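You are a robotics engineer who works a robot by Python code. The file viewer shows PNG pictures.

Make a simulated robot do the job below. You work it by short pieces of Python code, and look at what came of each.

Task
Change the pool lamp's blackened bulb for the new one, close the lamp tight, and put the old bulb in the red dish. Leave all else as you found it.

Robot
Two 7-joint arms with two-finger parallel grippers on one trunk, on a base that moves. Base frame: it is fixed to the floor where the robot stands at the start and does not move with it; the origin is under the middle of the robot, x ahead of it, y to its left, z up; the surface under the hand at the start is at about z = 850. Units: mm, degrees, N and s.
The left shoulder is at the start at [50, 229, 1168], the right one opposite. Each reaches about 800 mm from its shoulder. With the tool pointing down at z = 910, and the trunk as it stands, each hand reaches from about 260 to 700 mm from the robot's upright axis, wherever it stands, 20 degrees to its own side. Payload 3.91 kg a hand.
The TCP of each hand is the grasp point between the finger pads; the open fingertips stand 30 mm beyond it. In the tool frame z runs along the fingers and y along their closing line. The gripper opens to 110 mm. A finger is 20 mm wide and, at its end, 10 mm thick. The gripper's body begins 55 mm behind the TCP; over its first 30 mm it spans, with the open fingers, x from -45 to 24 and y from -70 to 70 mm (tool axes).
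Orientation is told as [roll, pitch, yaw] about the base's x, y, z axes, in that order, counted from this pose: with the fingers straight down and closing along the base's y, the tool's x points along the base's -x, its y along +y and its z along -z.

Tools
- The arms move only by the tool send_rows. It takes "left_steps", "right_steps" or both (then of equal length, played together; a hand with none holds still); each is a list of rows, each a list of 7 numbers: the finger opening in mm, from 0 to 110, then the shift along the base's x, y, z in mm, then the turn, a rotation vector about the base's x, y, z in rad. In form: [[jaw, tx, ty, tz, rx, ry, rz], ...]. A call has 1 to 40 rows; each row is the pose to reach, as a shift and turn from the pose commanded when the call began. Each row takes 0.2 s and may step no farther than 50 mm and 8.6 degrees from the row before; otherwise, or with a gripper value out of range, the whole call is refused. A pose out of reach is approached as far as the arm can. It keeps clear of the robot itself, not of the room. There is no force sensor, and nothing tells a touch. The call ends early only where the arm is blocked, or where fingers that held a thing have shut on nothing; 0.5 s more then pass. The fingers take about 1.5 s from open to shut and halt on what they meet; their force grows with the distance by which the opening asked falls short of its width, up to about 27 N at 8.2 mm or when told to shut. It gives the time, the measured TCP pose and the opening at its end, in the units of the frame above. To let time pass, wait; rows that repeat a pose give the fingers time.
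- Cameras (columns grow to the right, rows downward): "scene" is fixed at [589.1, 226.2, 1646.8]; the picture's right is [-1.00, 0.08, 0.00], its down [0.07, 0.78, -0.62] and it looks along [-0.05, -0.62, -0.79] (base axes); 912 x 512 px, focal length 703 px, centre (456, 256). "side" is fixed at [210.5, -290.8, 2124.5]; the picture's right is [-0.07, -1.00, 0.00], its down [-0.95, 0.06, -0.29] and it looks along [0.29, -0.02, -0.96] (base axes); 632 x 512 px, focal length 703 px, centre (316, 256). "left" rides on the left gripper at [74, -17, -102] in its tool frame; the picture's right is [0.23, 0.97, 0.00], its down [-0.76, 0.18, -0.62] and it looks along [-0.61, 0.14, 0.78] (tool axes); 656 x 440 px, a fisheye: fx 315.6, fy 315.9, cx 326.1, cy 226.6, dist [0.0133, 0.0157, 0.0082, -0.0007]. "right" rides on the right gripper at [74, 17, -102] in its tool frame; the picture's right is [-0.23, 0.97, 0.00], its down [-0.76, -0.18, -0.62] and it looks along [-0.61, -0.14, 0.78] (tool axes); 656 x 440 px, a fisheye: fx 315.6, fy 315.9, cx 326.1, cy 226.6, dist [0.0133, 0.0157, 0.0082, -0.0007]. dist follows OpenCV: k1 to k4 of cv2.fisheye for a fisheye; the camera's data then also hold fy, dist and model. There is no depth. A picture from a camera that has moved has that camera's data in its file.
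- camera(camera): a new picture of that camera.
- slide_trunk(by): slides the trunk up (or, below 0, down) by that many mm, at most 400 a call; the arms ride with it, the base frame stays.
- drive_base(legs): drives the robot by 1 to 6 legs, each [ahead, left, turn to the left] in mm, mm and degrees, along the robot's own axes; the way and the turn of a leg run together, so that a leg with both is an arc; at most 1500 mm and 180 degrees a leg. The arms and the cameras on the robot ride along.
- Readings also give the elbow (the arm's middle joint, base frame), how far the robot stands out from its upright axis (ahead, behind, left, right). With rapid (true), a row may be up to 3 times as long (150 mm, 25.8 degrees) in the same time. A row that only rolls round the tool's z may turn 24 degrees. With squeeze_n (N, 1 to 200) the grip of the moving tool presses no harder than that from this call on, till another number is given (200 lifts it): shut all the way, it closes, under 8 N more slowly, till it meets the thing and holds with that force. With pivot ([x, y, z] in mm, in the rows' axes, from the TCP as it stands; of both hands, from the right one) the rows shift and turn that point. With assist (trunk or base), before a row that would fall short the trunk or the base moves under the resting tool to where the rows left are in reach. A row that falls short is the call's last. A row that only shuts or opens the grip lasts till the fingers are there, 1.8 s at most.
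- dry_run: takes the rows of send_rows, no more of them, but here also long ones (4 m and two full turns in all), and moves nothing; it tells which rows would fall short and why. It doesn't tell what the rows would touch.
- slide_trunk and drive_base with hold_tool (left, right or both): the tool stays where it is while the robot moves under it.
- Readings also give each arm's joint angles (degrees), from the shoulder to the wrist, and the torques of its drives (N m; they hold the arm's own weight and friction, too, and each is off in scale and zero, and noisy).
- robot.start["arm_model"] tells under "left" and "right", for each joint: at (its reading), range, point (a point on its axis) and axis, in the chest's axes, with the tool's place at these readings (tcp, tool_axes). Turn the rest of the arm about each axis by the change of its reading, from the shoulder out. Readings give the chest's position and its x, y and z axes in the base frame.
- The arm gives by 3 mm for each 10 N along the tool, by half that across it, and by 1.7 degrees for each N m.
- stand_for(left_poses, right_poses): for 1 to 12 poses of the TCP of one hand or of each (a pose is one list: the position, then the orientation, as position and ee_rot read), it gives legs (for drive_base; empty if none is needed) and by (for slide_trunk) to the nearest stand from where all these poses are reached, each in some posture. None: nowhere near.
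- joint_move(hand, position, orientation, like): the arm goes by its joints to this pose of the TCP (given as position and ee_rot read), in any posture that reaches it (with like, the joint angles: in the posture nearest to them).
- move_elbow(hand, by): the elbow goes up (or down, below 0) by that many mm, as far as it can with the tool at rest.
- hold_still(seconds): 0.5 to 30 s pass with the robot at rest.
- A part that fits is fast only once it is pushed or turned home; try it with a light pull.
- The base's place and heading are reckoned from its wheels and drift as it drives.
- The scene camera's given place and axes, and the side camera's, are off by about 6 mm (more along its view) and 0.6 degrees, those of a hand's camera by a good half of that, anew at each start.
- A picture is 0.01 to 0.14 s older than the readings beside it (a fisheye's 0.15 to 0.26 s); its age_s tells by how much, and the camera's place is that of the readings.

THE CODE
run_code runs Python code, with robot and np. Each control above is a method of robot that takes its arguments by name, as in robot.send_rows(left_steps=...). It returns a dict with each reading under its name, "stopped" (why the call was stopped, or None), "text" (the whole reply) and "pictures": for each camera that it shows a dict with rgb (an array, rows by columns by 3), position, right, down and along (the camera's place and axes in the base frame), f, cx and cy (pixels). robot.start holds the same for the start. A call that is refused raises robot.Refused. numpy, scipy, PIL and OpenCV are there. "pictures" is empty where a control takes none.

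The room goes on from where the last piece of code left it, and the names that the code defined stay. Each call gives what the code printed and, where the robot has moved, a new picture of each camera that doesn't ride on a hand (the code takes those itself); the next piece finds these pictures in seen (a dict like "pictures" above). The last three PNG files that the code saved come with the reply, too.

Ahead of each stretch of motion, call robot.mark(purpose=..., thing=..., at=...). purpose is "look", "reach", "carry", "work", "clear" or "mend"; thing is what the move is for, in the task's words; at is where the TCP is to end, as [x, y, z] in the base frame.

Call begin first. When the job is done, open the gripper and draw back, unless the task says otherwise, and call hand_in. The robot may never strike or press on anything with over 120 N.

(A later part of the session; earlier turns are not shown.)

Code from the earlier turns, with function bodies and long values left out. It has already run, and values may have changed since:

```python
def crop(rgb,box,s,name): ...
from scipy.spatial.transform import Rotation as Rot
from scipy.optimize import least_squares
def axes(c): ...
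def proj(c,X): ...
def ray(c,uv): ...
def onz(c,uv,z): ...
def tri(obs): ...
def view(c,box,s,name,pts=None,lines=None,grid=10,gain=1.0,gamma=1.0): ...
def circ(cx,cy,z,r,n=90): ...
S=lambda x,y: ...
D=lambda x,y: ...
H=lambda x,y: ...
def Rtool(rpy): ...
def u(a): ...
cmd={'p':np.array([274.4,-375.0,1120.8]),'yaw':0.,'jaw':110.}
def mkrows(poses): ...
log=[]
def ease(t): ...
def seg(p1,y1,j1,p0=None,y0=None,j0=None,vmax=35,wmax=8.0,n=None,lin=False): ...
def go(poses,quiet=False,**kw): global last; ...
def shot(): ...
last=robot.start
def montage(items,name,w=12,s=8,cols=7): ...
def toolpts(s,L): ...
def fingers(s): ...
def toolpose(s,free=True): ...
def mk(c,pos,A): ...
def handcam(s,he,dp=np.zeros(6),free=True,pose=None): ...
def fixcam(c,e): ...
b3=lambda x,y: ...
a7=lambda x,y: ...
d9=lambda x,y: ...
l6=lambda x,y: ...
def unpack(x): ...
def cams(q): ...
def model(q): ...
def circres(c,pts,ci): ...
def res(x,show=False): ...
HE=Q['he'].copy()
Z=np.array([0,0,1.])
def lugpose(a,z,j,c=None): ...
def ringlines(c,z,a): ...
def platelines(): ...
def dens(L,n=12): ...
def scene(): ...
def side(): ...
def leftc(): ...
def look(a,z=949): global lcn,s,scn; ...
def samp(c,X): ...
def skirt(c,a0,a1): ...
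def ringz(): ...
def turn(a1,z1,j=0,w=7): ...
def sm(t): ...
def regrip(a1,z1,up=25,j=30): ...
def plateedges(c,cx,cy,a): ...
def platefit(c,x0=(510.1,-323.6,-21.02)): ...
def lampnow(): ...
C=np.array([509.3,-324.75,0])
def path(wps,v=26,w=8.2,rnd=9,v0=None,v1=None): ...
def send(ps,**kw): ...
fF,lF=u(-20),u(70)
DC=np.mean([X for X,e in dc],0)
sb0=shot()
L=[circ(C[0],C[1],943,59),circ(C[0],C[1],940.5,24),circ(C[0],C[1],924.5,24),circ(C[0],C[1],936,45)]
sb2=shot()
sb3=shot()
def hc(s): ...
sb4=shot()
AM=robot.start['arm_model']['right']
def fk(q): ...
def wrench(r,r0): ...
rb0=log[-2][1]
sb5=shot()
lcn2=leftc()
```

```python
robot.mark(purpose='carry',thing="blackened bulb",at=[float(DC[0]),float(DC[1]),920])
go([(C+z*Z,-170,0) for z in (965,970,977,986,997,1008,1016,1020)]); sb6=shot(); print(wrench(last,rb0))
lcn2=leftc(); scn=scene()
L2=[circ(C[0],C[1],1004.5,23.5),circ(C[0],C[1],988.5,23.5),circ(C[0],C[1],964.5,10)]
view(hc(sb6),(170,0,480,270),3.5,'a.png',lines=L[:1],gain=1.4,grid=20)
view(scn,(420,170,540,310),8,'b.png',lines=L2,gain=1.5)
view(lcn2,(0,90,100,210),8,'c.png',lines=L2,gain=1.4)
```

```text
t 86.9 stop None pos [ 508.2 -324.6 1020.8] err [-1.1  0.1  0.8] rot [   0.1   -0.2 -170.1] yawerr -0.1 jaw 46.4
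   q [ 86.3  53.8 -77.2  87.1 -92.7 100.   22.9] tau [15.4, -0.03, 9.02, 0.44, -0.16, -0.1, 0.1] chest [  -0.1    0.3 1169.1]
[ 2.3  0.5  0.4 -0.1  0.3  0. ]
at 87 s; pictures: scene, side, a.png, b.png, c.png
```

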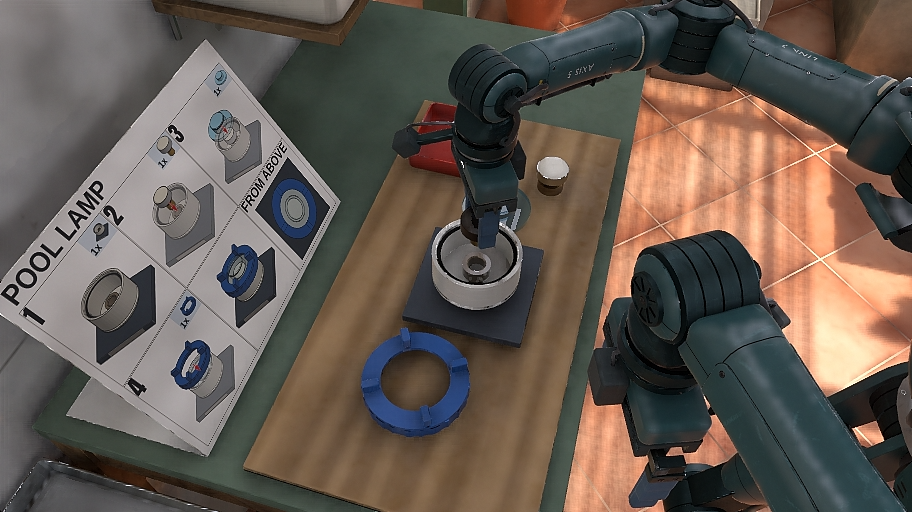

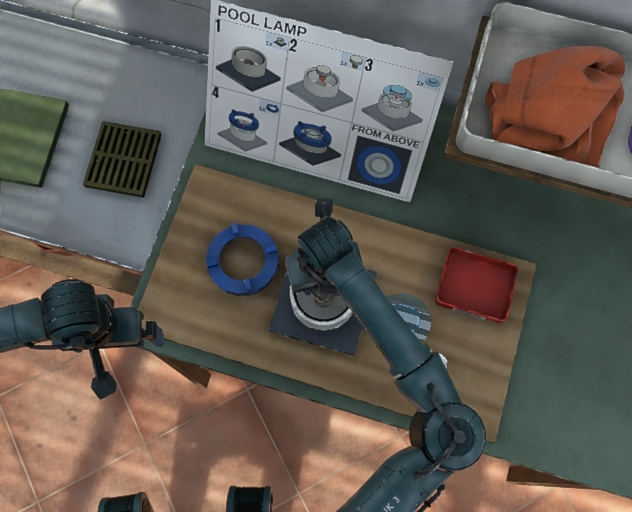

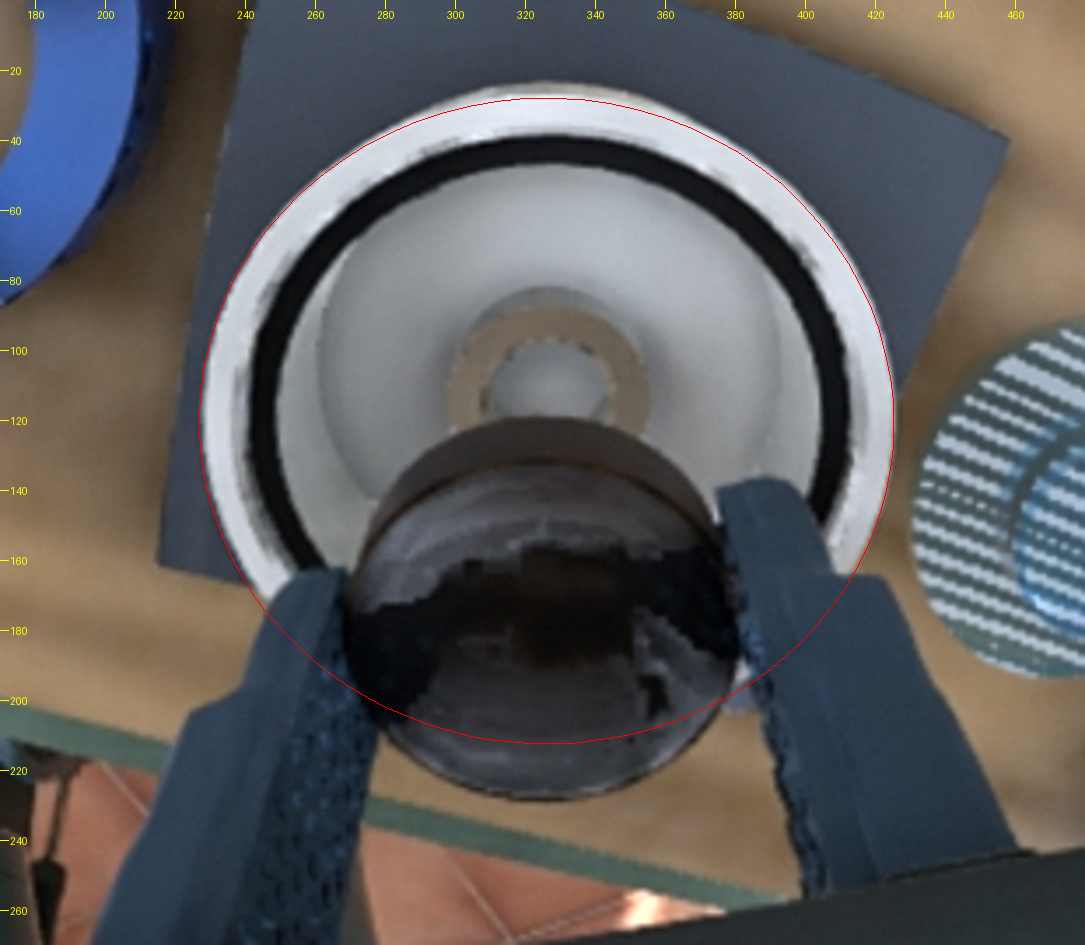

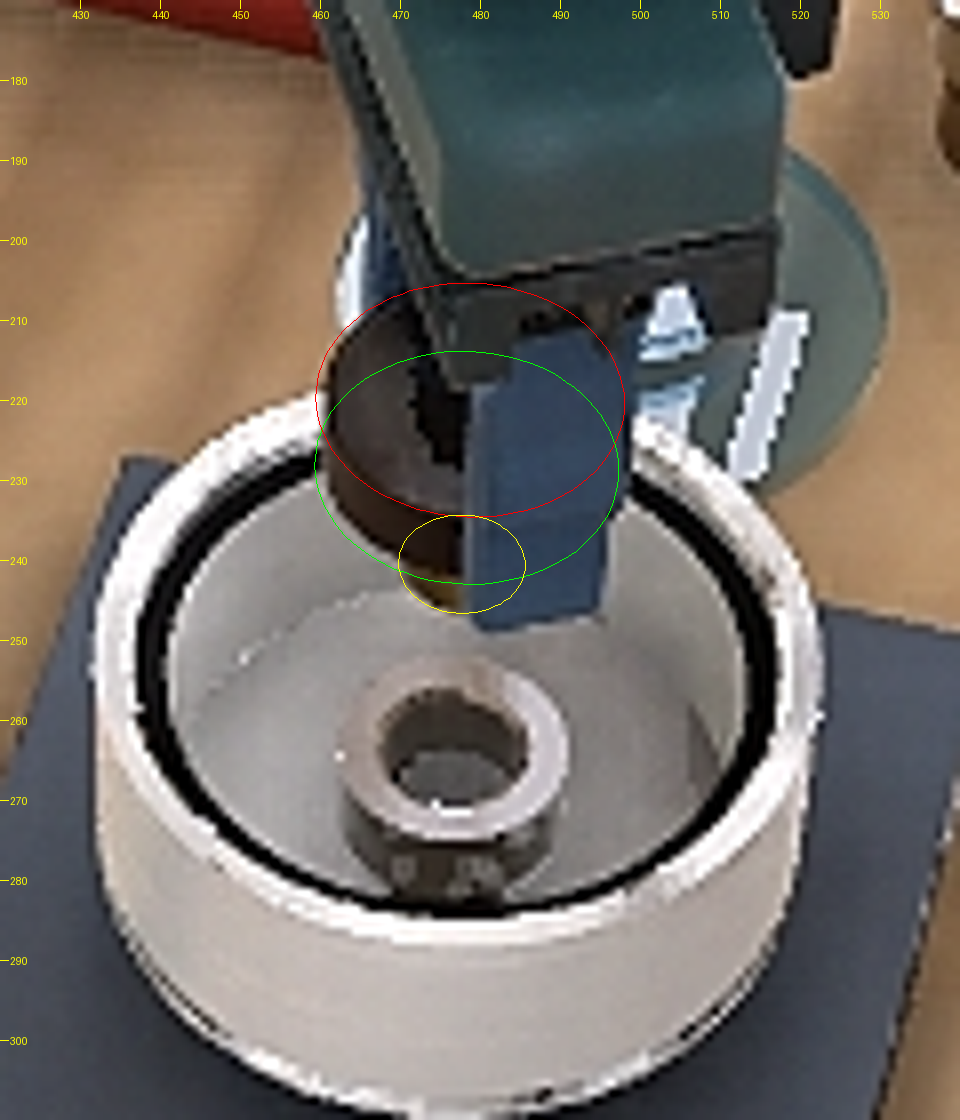

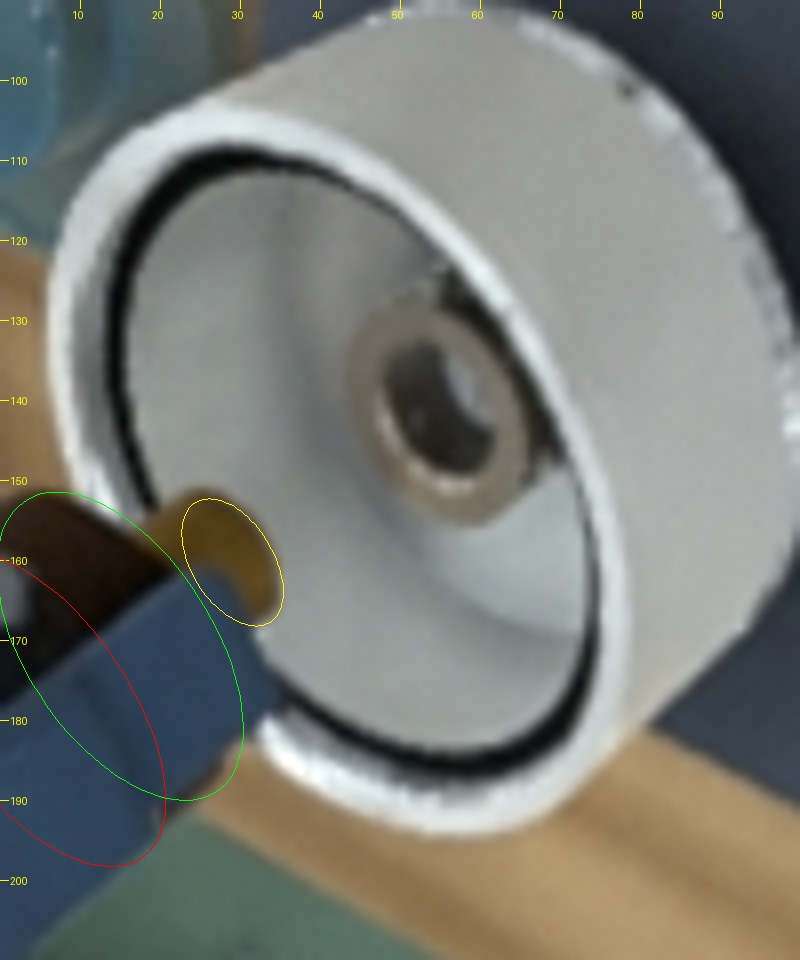

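```python
BC=DC*[1,1,0]-14*fF+5*lF
ps=path([(C+(BC-C)*.35+1020*Z,-180,0),(C+(BC-C)*.88+985*Z,-198,0),(BC+960*Z,-200,0),(BC+923*Z,-200,0)],v=32)
t=robot.dry_run(right_steps=mkrows(ps+[(BC+912*Z,-200,0)]))['text']; print(BC,t)
if t.startswith('every'):
    robot.mark(purpose='carry',thing="blackened bulb",at=[float(BC[0]),float(BC[1]),918])
    send(ps); r0=last
    for z in (918,916,914,912):
        r=go(seg(BC+z*Z,-200,0,vmax=1.8,lin=True)); w=wrench(r,r0); print(w)
        if w[2]<-2.2: break
    s=shot(); scn=scene()
    view(hc(s),(130,0,520,290),3,'a.png',gain=1.4,grid=20)
    view(scn,(390,60,540,200),7,'b.png',gain=1.5)
```

```text
[ 507.3 -596.4    0. ] every row is in reach
t 90.7 stop None pos [ 506.9 -596.   923. ] err [-0.4  0.4  0. ] rot [  0.2   0.1 160. ] yawerr 0.0 jaw 46.4
   q [ 77.1  57.5 -76.2  39.2 -96.7  86.5   1. ] tau [14.45, 2.1, 5.64, 0.81, -0.09, -0.07, 0.13] chest [  -0.2    0.2 1169.1]
t 91.4 stop None pos [ 506.2 -595.9  921.2] err [-1.1  0.5  3.2] rot [  0.2   0.1 160. ] yawerr 0.0 jaw 46.4
   q [ 77.1  56.9 -76.2  38.1 -96.7  86.3   0.6] tau [11.19, 0.84, 4.3, 0.73, 0.02, -0.53, 0.12] chest [  -0.2    1.6 1169.4]
[ 2.3 -0.5 -8.7  0.  -0.   0. ]
at 91 s; pictures: scene, side, a.png, b.png
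```

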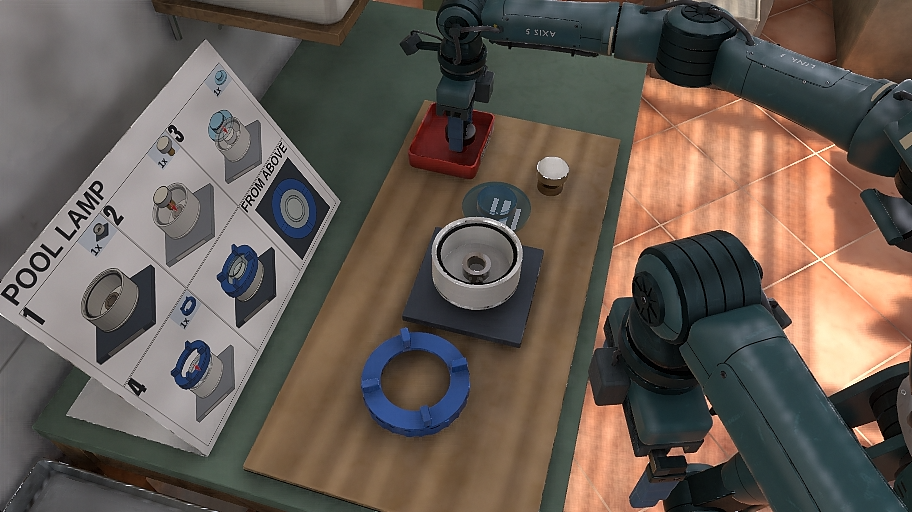

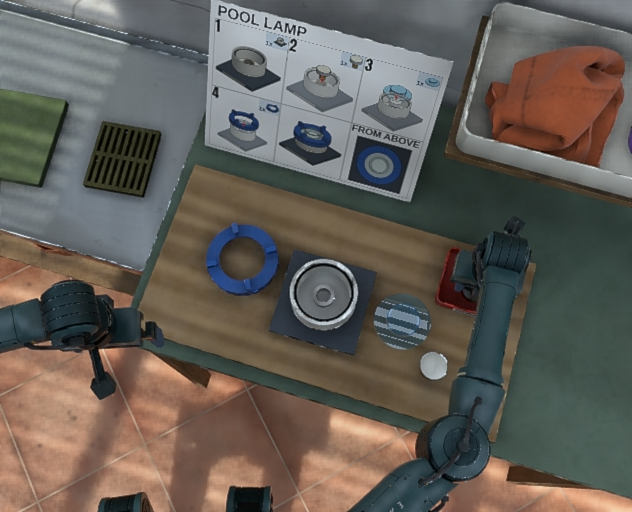

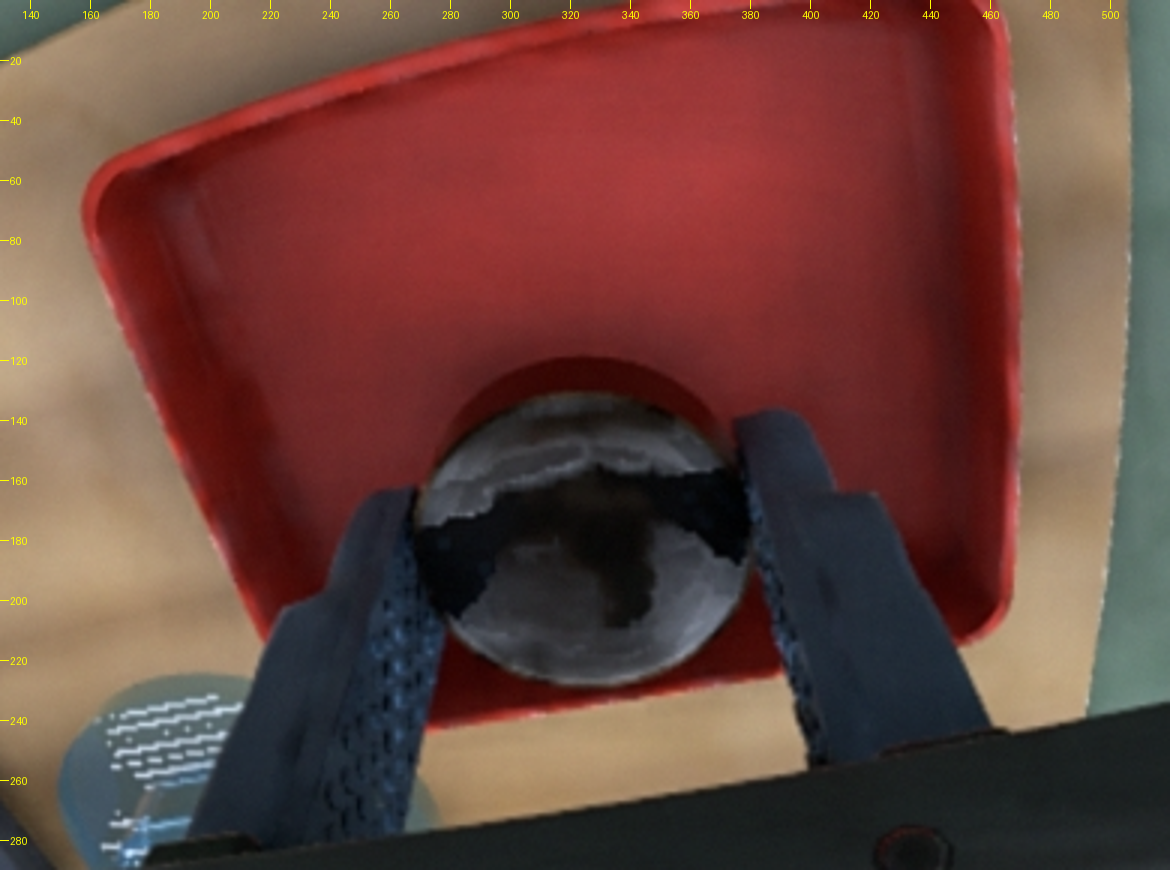

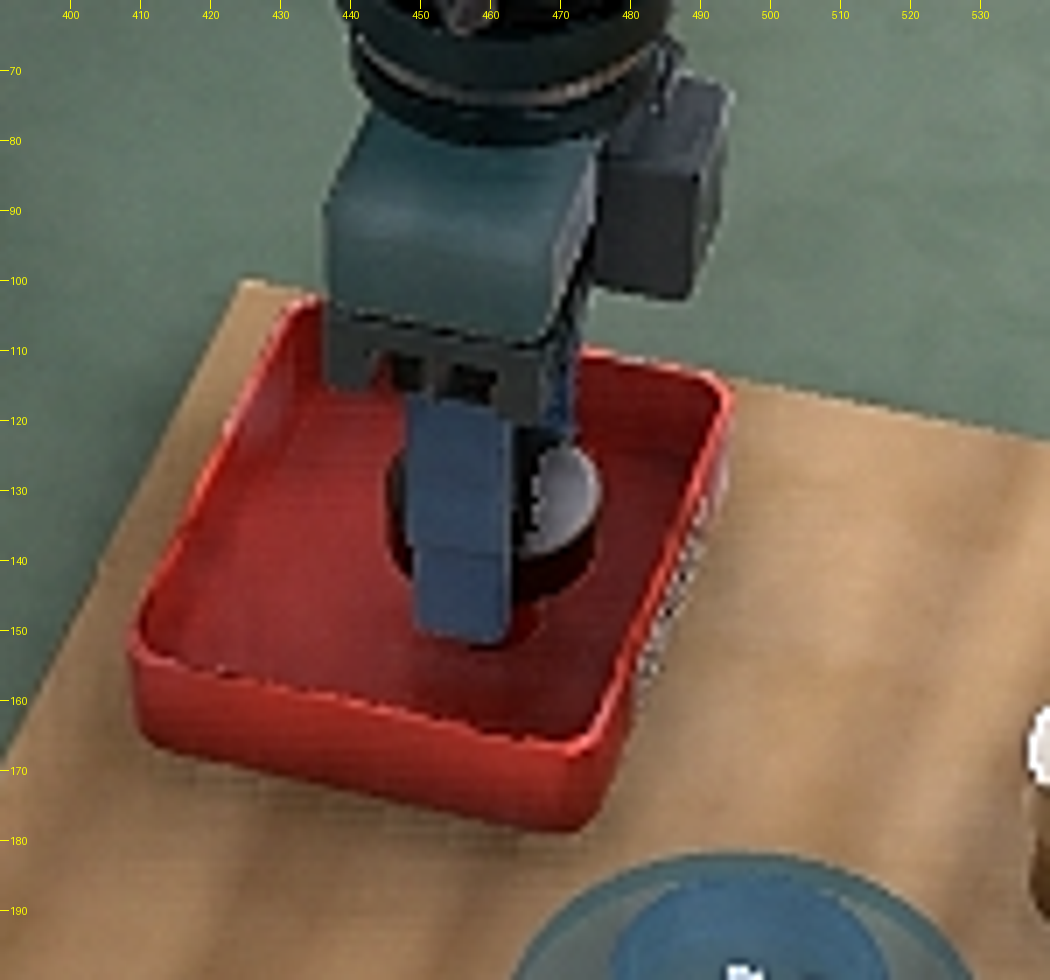

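```python
robot.mark(purpose='clear',thing="blackened bulb",at=[float(BC[0]),float(BC[1]),920])
go([(BC+920.3*Z,-200,0),(BC+920.3*Z,-200,66)])
NB=np.array([375.3,-506.7,0])
robot.mark(purpose='reach',thing="new bulb",at=[375.3,-506.7,917])
send(path([(BC+965*Z,-200,66),(NB+(BC-NB)*.1+965*Z,-172,66),(NB+942*Z,-170,66)],v=30,rnd=7))
sn0=shot(); scn=scene()
L3=[circ(NB[0],NB[1],900.4,23.5),circ(NB[0],NB[1],884.4,23.5)]
view(handcam(sn0,HE),(180,0,470,260),4,'a.png',lines=L3,gain=1.2,grid=20)
view(scn,(390,60,620,240),5,'b.png',lines=L3,gain=1.5)
```

```text
t 92.3 stop None pos [ 507.6 -595.9  920.8] err [0.3 0.5 0.5] rot [  0.2   0.1 160. ] yawerr 0.0 jaw 65.8
   q [ 77.   57.1 -76.2  38.5 -96.7  86.3   0.8] tau [13.99, 2.61, 5.36, 1.06, -0.08, -0.09, 0.18] chest [   0.3    1.1 1169.2]
t 95.2 stop None pos [ 374.4 -507.3  942. ] err [-0.9 -0.6  0. ] rot [   0.3    0.3 -169.9] yawerr 0.1 jaw 65.8
   q [ 70.6  88.7 -77.   98.8 -91.7  83.6   0. ] tau [7.36, 3.86, 8.97, 0.41, -0.13, -0.09, 0.11] chest [   0.3    1.1 1169.3]
at 95 s; pictures: scene, side, a.png, b.png
```

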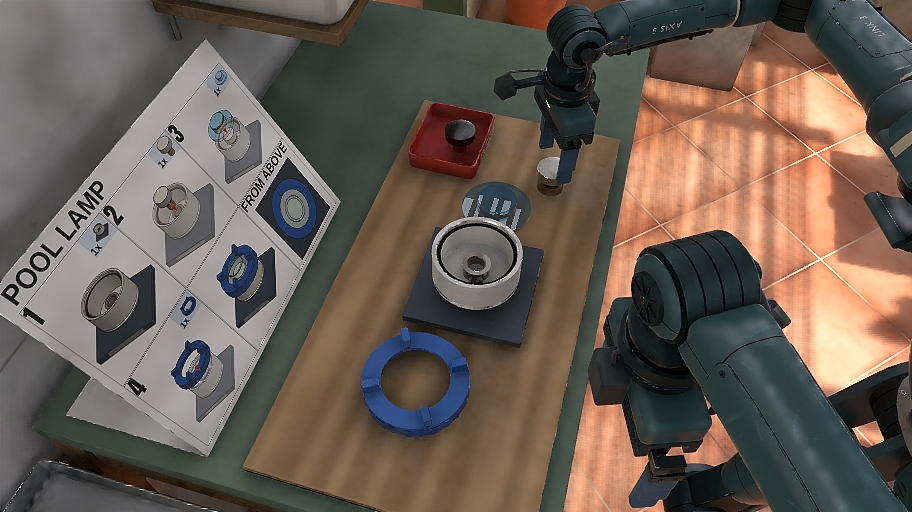

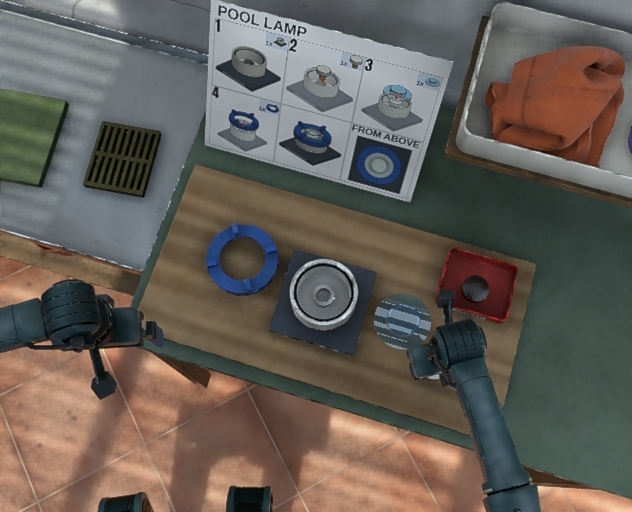

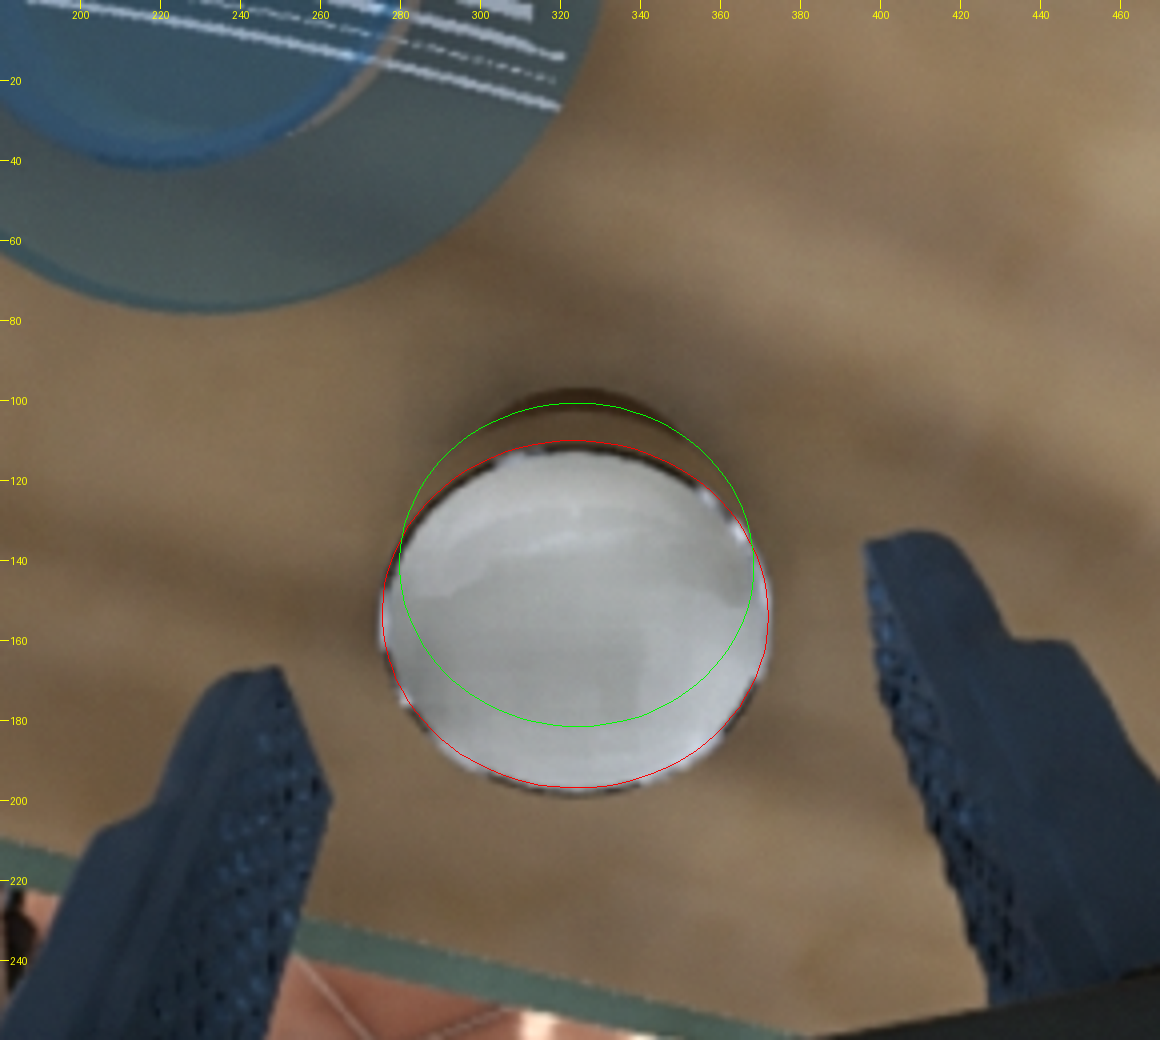

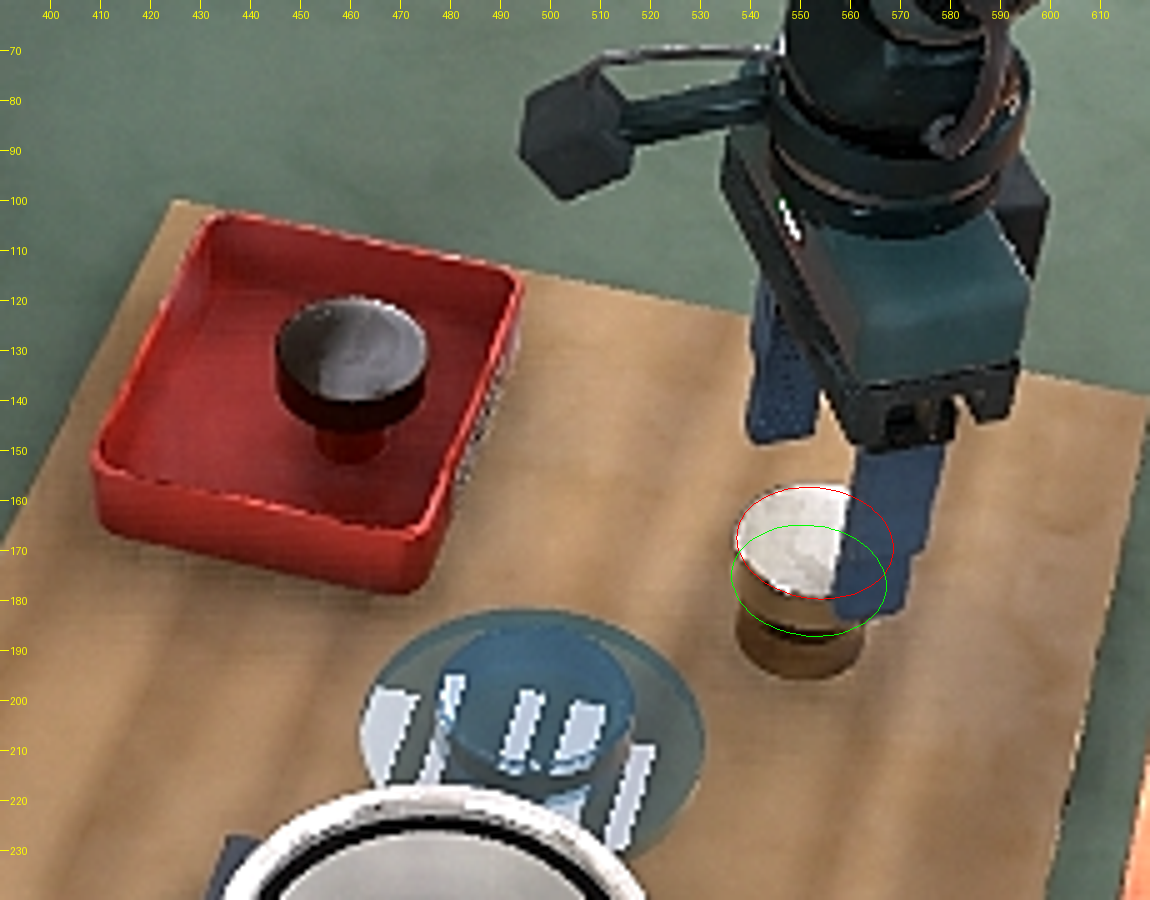

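```python
go(seg(NB+916.5*Z,-170,62,n=4)); sn1=shot()
go([(NB+916.5*Z,-170,0)]); sn2=shot()
robot.mark(purpose='carry',thing="new bulb",at=[509.3,-324.7,957])
go([(NB+z*Z,-170,0) for z in (919,924,931,940,950,958)]); sn3=shot(); scn=scene()
def inhand(s,dz=15.5): return [circ(*s['cmd']['p'][:2],s['cmd']['p'][2]-dz,24)]
view(hc(sn2),(200,60,450,270),4,'a.png',lines=inhand(sn2),gain=1.2,grid=20)
view(hc(sn3),(200,60,450,270),4,'b.png',lines=inhand(sn3),gain=1.2,grid=20)
view(scn,(490,90,620,220),7,'c.png',gain=1.5)
```

```text
t 96.4 stop None pos [ 373.9 -506.4  917.8] err [-1.4  0.3  1.3] rot [   0.2    0.2 -170. ] yawerr 0.0 jaw 62.5
   q [ 68.1  87.9 -78.6  97.8 -92.4  79.6   0. ] tau [7.13, 4.28, 8.75, 0.7, -0.17, -0.13, 0.15] chest [   0.3    1.1 1169.3]
t 97.3 stop None pos [ 373.7 -506.4  917.8] err [-1.6  0.3  1.3] rot [   0.2    0.2 -170. ] yawerr 0.0 jaw 46.6
   q [ 68.1  87.9 -78.6  97.8 -92.4  79.6   0. ] tau [7.57, 3.89, 8.76, 0.52, -0.15, -0.04, 0.15] chest [   0.3    1.1 1169.3]
t 98.9 stop None pos [ 375.1 -505.2  959.6] err [-0.2  1.5  1.6] rot [   0.2    0.2 -170. ] yawerr 0.0 jaw 46.6
   q [ 71.2  88.8 -74.4  98.9 -91.1  86.8   0.1] tau [8.07, 3.62, 9.08, 0.53, -0.11, -0.02, 0.13] chest [   0.3    1.1 1169.3]
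at 99 s; pictures: scene, side, a.png, b.png, c.png
```

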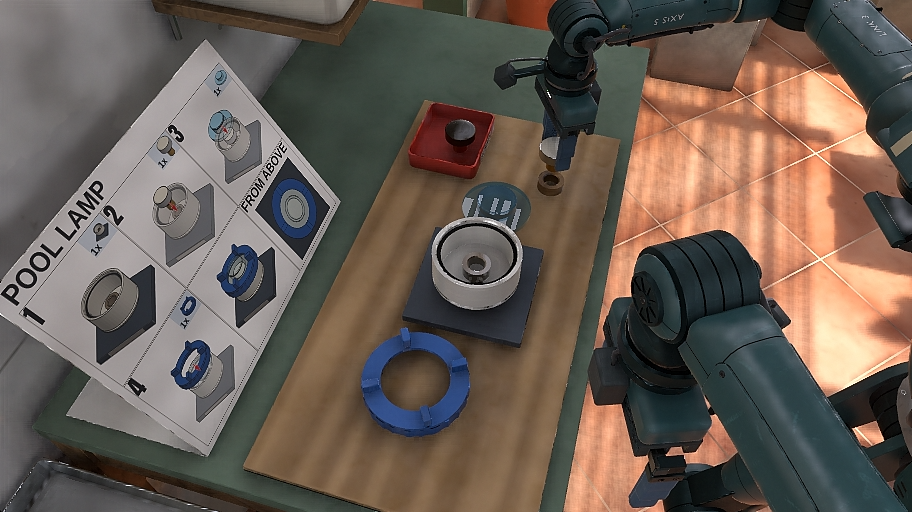

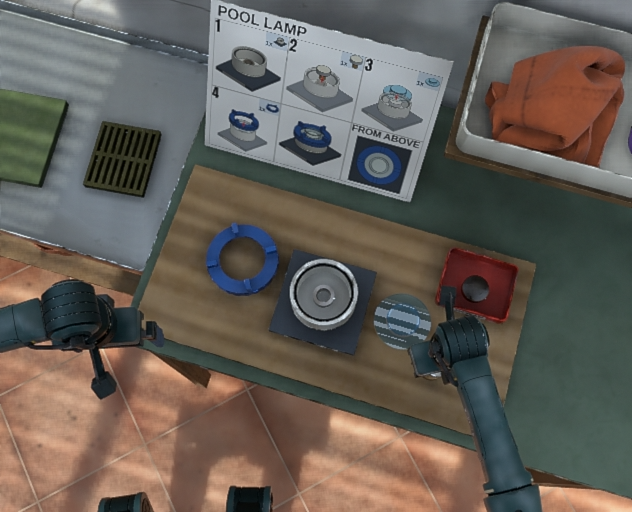

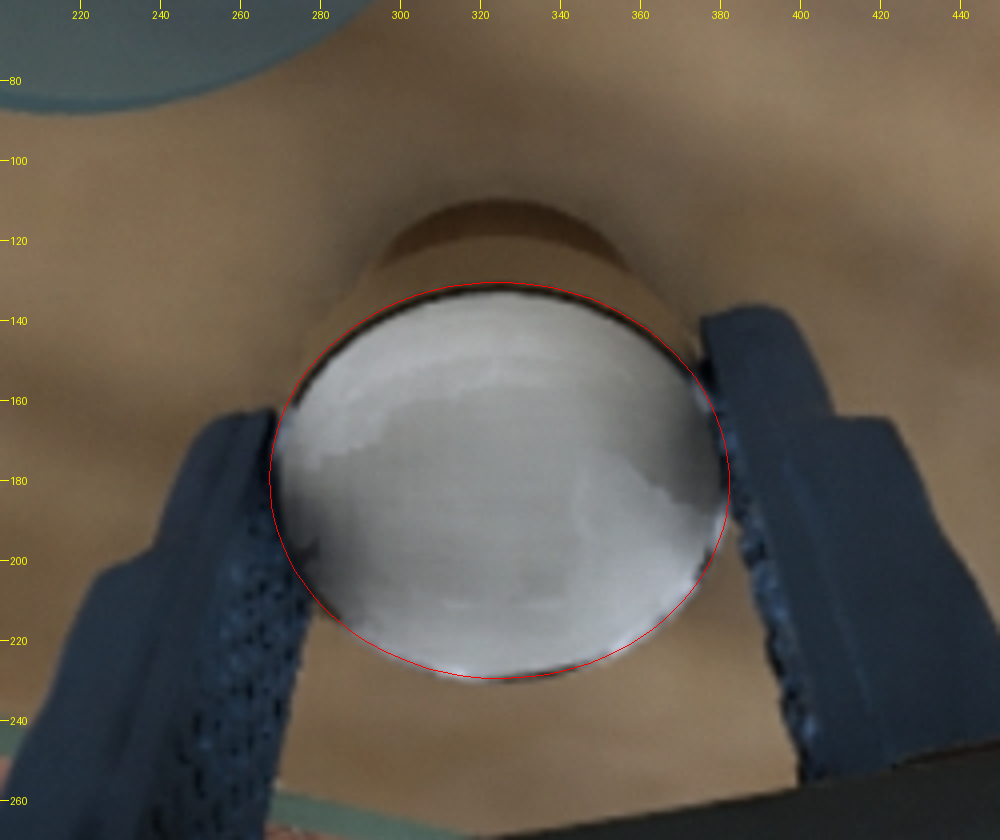

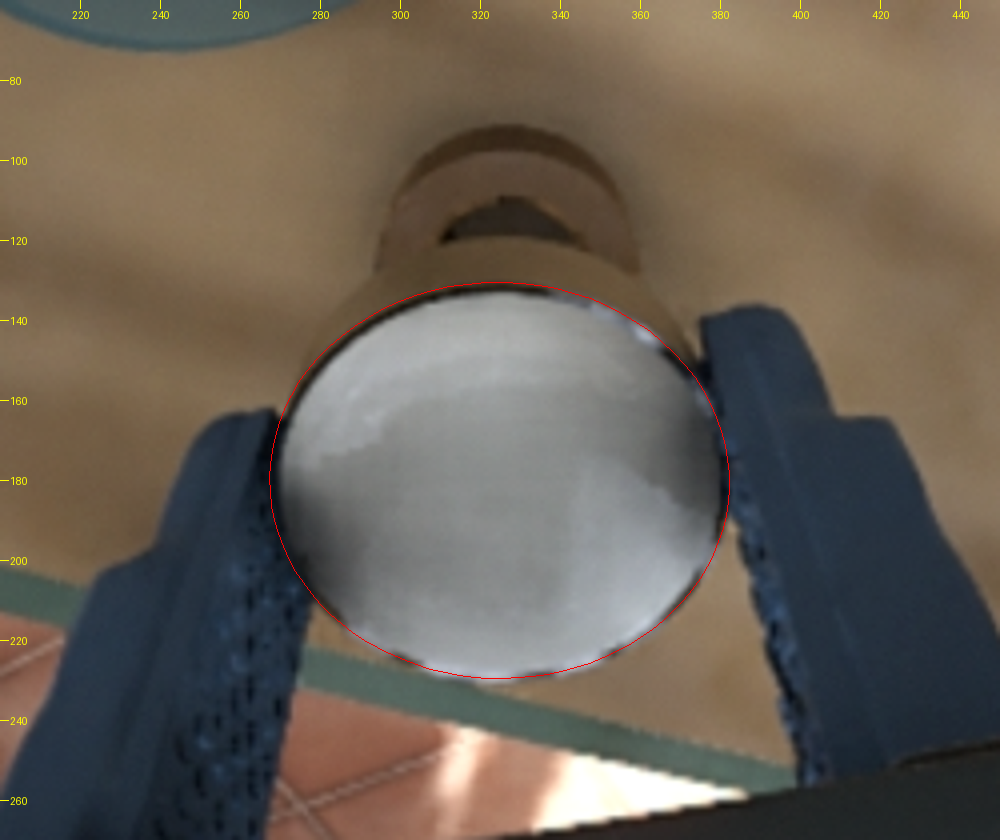

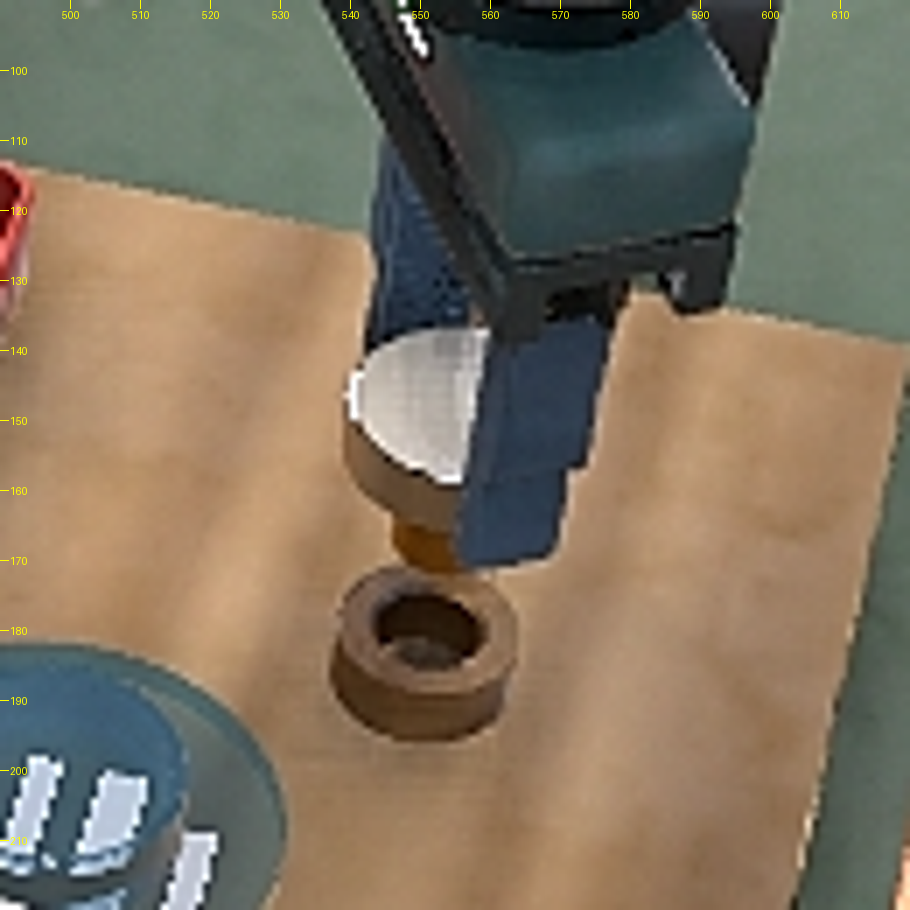

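```python
def gasket(s,dz):
    """centre of the black gasket's inner edge in the tool frame"""
    c=handcam(s,HE,pose=(np.zeros(3),np.eye(3))); x=np.array([0,0,dz]); R_=46.6
    for it in range(2):
        pts=[]
        for a in list(range(-56,57,4))+list(range(152,209,4)):
            rs=np.arange(41,51,.05); X=np.array([x+r*u(a) for r in rs]); v=samp(c,X).mean(1)
            if v[:20].mean()<2*v.min(): continue
            th=(v[:50].mean()+v.min())/2; pts.append(proj(c,X[np.argmax(v<th)])[0])
        o=least_squares(lambda y:circres(c,pts,np.array([*y,R_])),x.astype(float),loss='soft_l1',f_scale=.5); x=o.x
    return np.round(x,2).tolist(),len(pts),round(float(np.std(o.fun)),2)
print('ref',gasket(sb2,20),gasket(sb5,26),gasket(sb0,50),gasket(sb6,84))
send(path([(NB+(C-NB)*.12+1005*Z,-170,0),(NB+(C-NB)*.4+1022*Z,-170,0),(C+1022*Z,-170,0),(C+981*Z,-170,0)],v=30,rnd=6,v1=3))
sn4=shot(); print(gasket(sn4,45)); scn=scene(); lcn2=leftc()
L2=[circ(C[0],C[1],965.5,24),circ(C[0],C[1],925,10.5),circ(C[0],C[1],918,12)]
view(hc(sn4),(170,0,480,270),3.5,'a.png',lines=L[:1],gain=1.2,grid=20)
view(scn,(420,180,540,310),8,'b.png',lines=L2,gain=1.5)
view(lcn2,(0,90,100,210),8,'c.png',gain=1.4)
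```

```text
ref ([0.57, 0.29, 19.63], 44, 0.27) ([-0.31, 0.02, 23.82], 44, 2.0) ([0.84, -0.84, 49.55], 44, 0.35) ([1.65, 0.78, 80.23], 29, 0.21)
t 102.4 stop None pos [ 509.7 -323.6  979.8] err [ 0.4  1.1 -1.2] rot [   0.2    0.2 -170. ] yawerr 0.0 jaw 46.6
   q [ 80.6  54.  -76.   87.6 -96.   96.1  22.6] tau [15.32, 1.2, 9.06, 0.87, -0.18, -0.11, 0.14] chest [   0.3    0.5 1169.1]
([0.89, 0.08, 43.56], 44, 0.67)
at 102 s; pictures: scene, side, a.png, b.png, c.png
```

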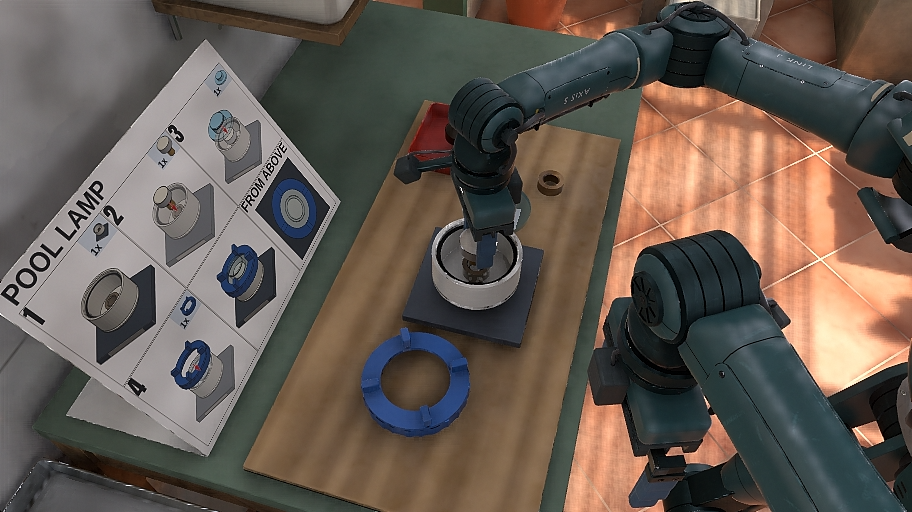

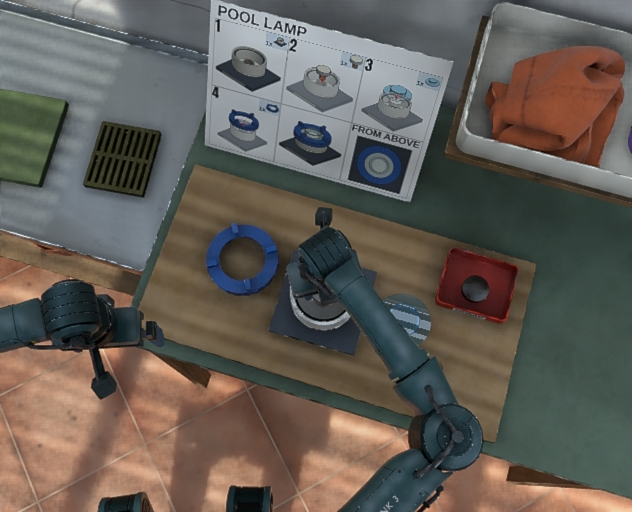

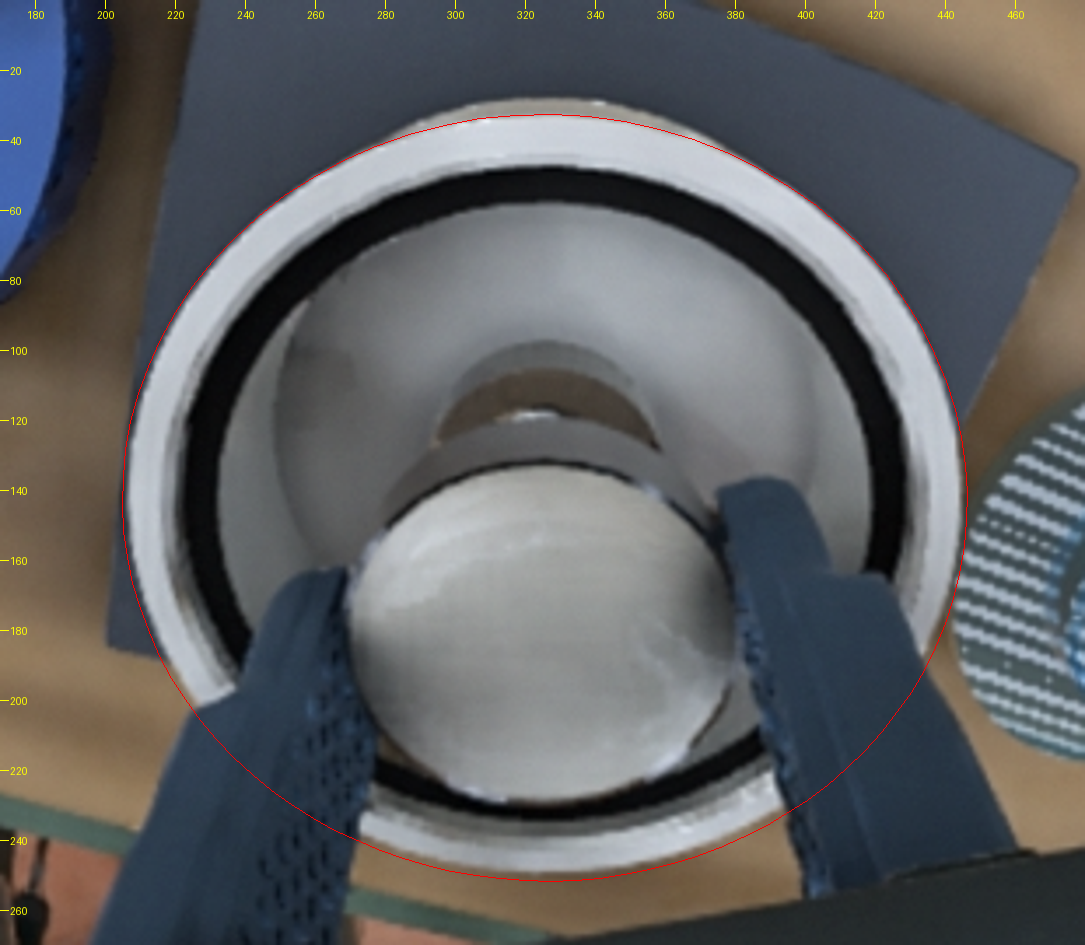

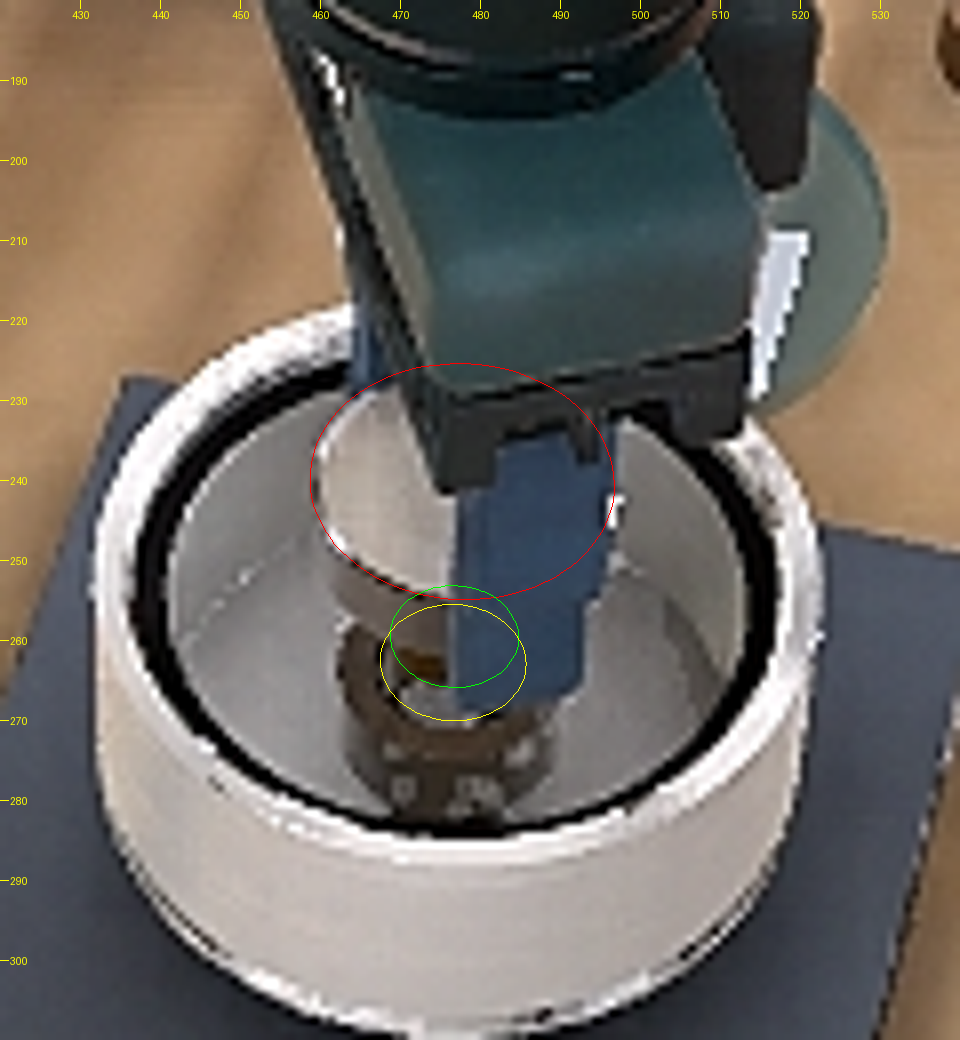

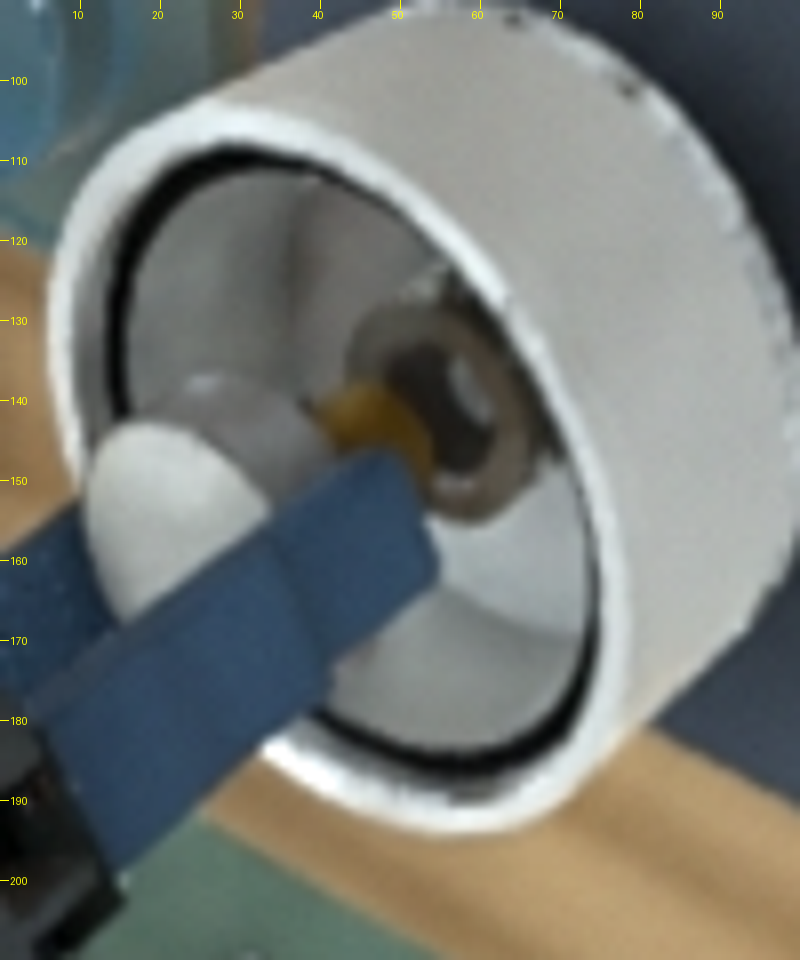

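```python
r0=last
robot.mark(purpose='work',thing="new bulb",at=[509.3,-324.7,956])
for z,lim in ((969,5),(958,14),(955,20),(950,99)):
    r=go(seg(C+z*Z,-170,0,vmax=3,lin=True)); w=wrench(r,r0); s=shot(); print(z,w,gasket(s,max(z-937,20)),'fk z',round(fk(r['right_joint angles'])[0][2]+1168.5,1))
    if w[2]<-lim: break
view(hc(s),(170,20,480,290),3.5,'a.png',lines=inhand(s),gain=1.2,grid=20)
lcn2=leftc(); view(lcn2,(0,70,120,210),8,'c.png',lines=L[:3],gain=1.4)
```

```text
t 103.6 stop None pos [ 510.3 -325.1  969.4] err [ 1.  -0.4  0.4] rot [   0.2    0.2 -170. ] yawerr 0.0 jaw 46.6
   q [ 79.4  53.9 -76.4  87.3 -96.7  94.6  22.4] tau [14.92, 0.55, 8.95, 0.87, -0.18, -0.09, 0.15] chest [   0.2    0.5 1169.1]
969 [ 0.6  0.7 -0.5 -0.1  0.1 -0. ] ([-0.19, -0.37, 31.04], 44, 0.24) fk z 968.8
t 104.6 stop None pos [ 510.3 -324.8  958.6] err [ 1.  -0.1  0.6] rot [   0.2    0.2 -170. ] yawerr 0.0 jaw 46.6
   q [ 78.4  53.9 -76.8  87.2 -97.3  93.4  22.3] tau [14.95, 0.98, 8.88, 0.84, -0.18, -0.1, 0.15] chest [   0.2    0.5 1169.1]
958 [ 0.2  0.2 -0.6 -0.   0.  -0. ] ([-0.13, -0.44, 21.18], 44, 0.22) fk z 958.5
t 105.0 stop None pos [ 509.5 -324.5  958.6] err [0.2 0.2 3.6] rot [   0.2    0.2 -170. ] yawerr 0.0 jaw 46.6
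   q [ 80.2  54.  -79.6  87.1 -96.1  92.2  22.4] tau [14.06, 1.08, 7.42, 0.64, -0.12, -0.16, 0.15] chest [  -1.2    0.8 1167.6]
955 [ 0.4  0.1 -4.4  0.   0.1 -0. ] ([-0.15, -0.17, 19.08], 44, 0.57) fk z 957.4
t 105.6 stop None pos [ 509.4 -324.5  958.5] err [0.1 0.2 8.5] rot [   0.3    0.4 -170. ] yawerr 0.0 jaw 46.6
   q [ 80.1  54.1 -79.5  87.1 -96.2  92.   22.4] tau [7.91, -0.27, 3.92, 0.58, -0.18, -0.62, 0.16] chest [  -0.7    0.4 1167.9]
950 [  2.2   2.  -17.5  -0.1  -0.   -0. ] ([0.07, -0.04, 18.72], 44, 0.21) fk z 957.2
at 106 s; pictures: scene, side, a.png, c.png
```

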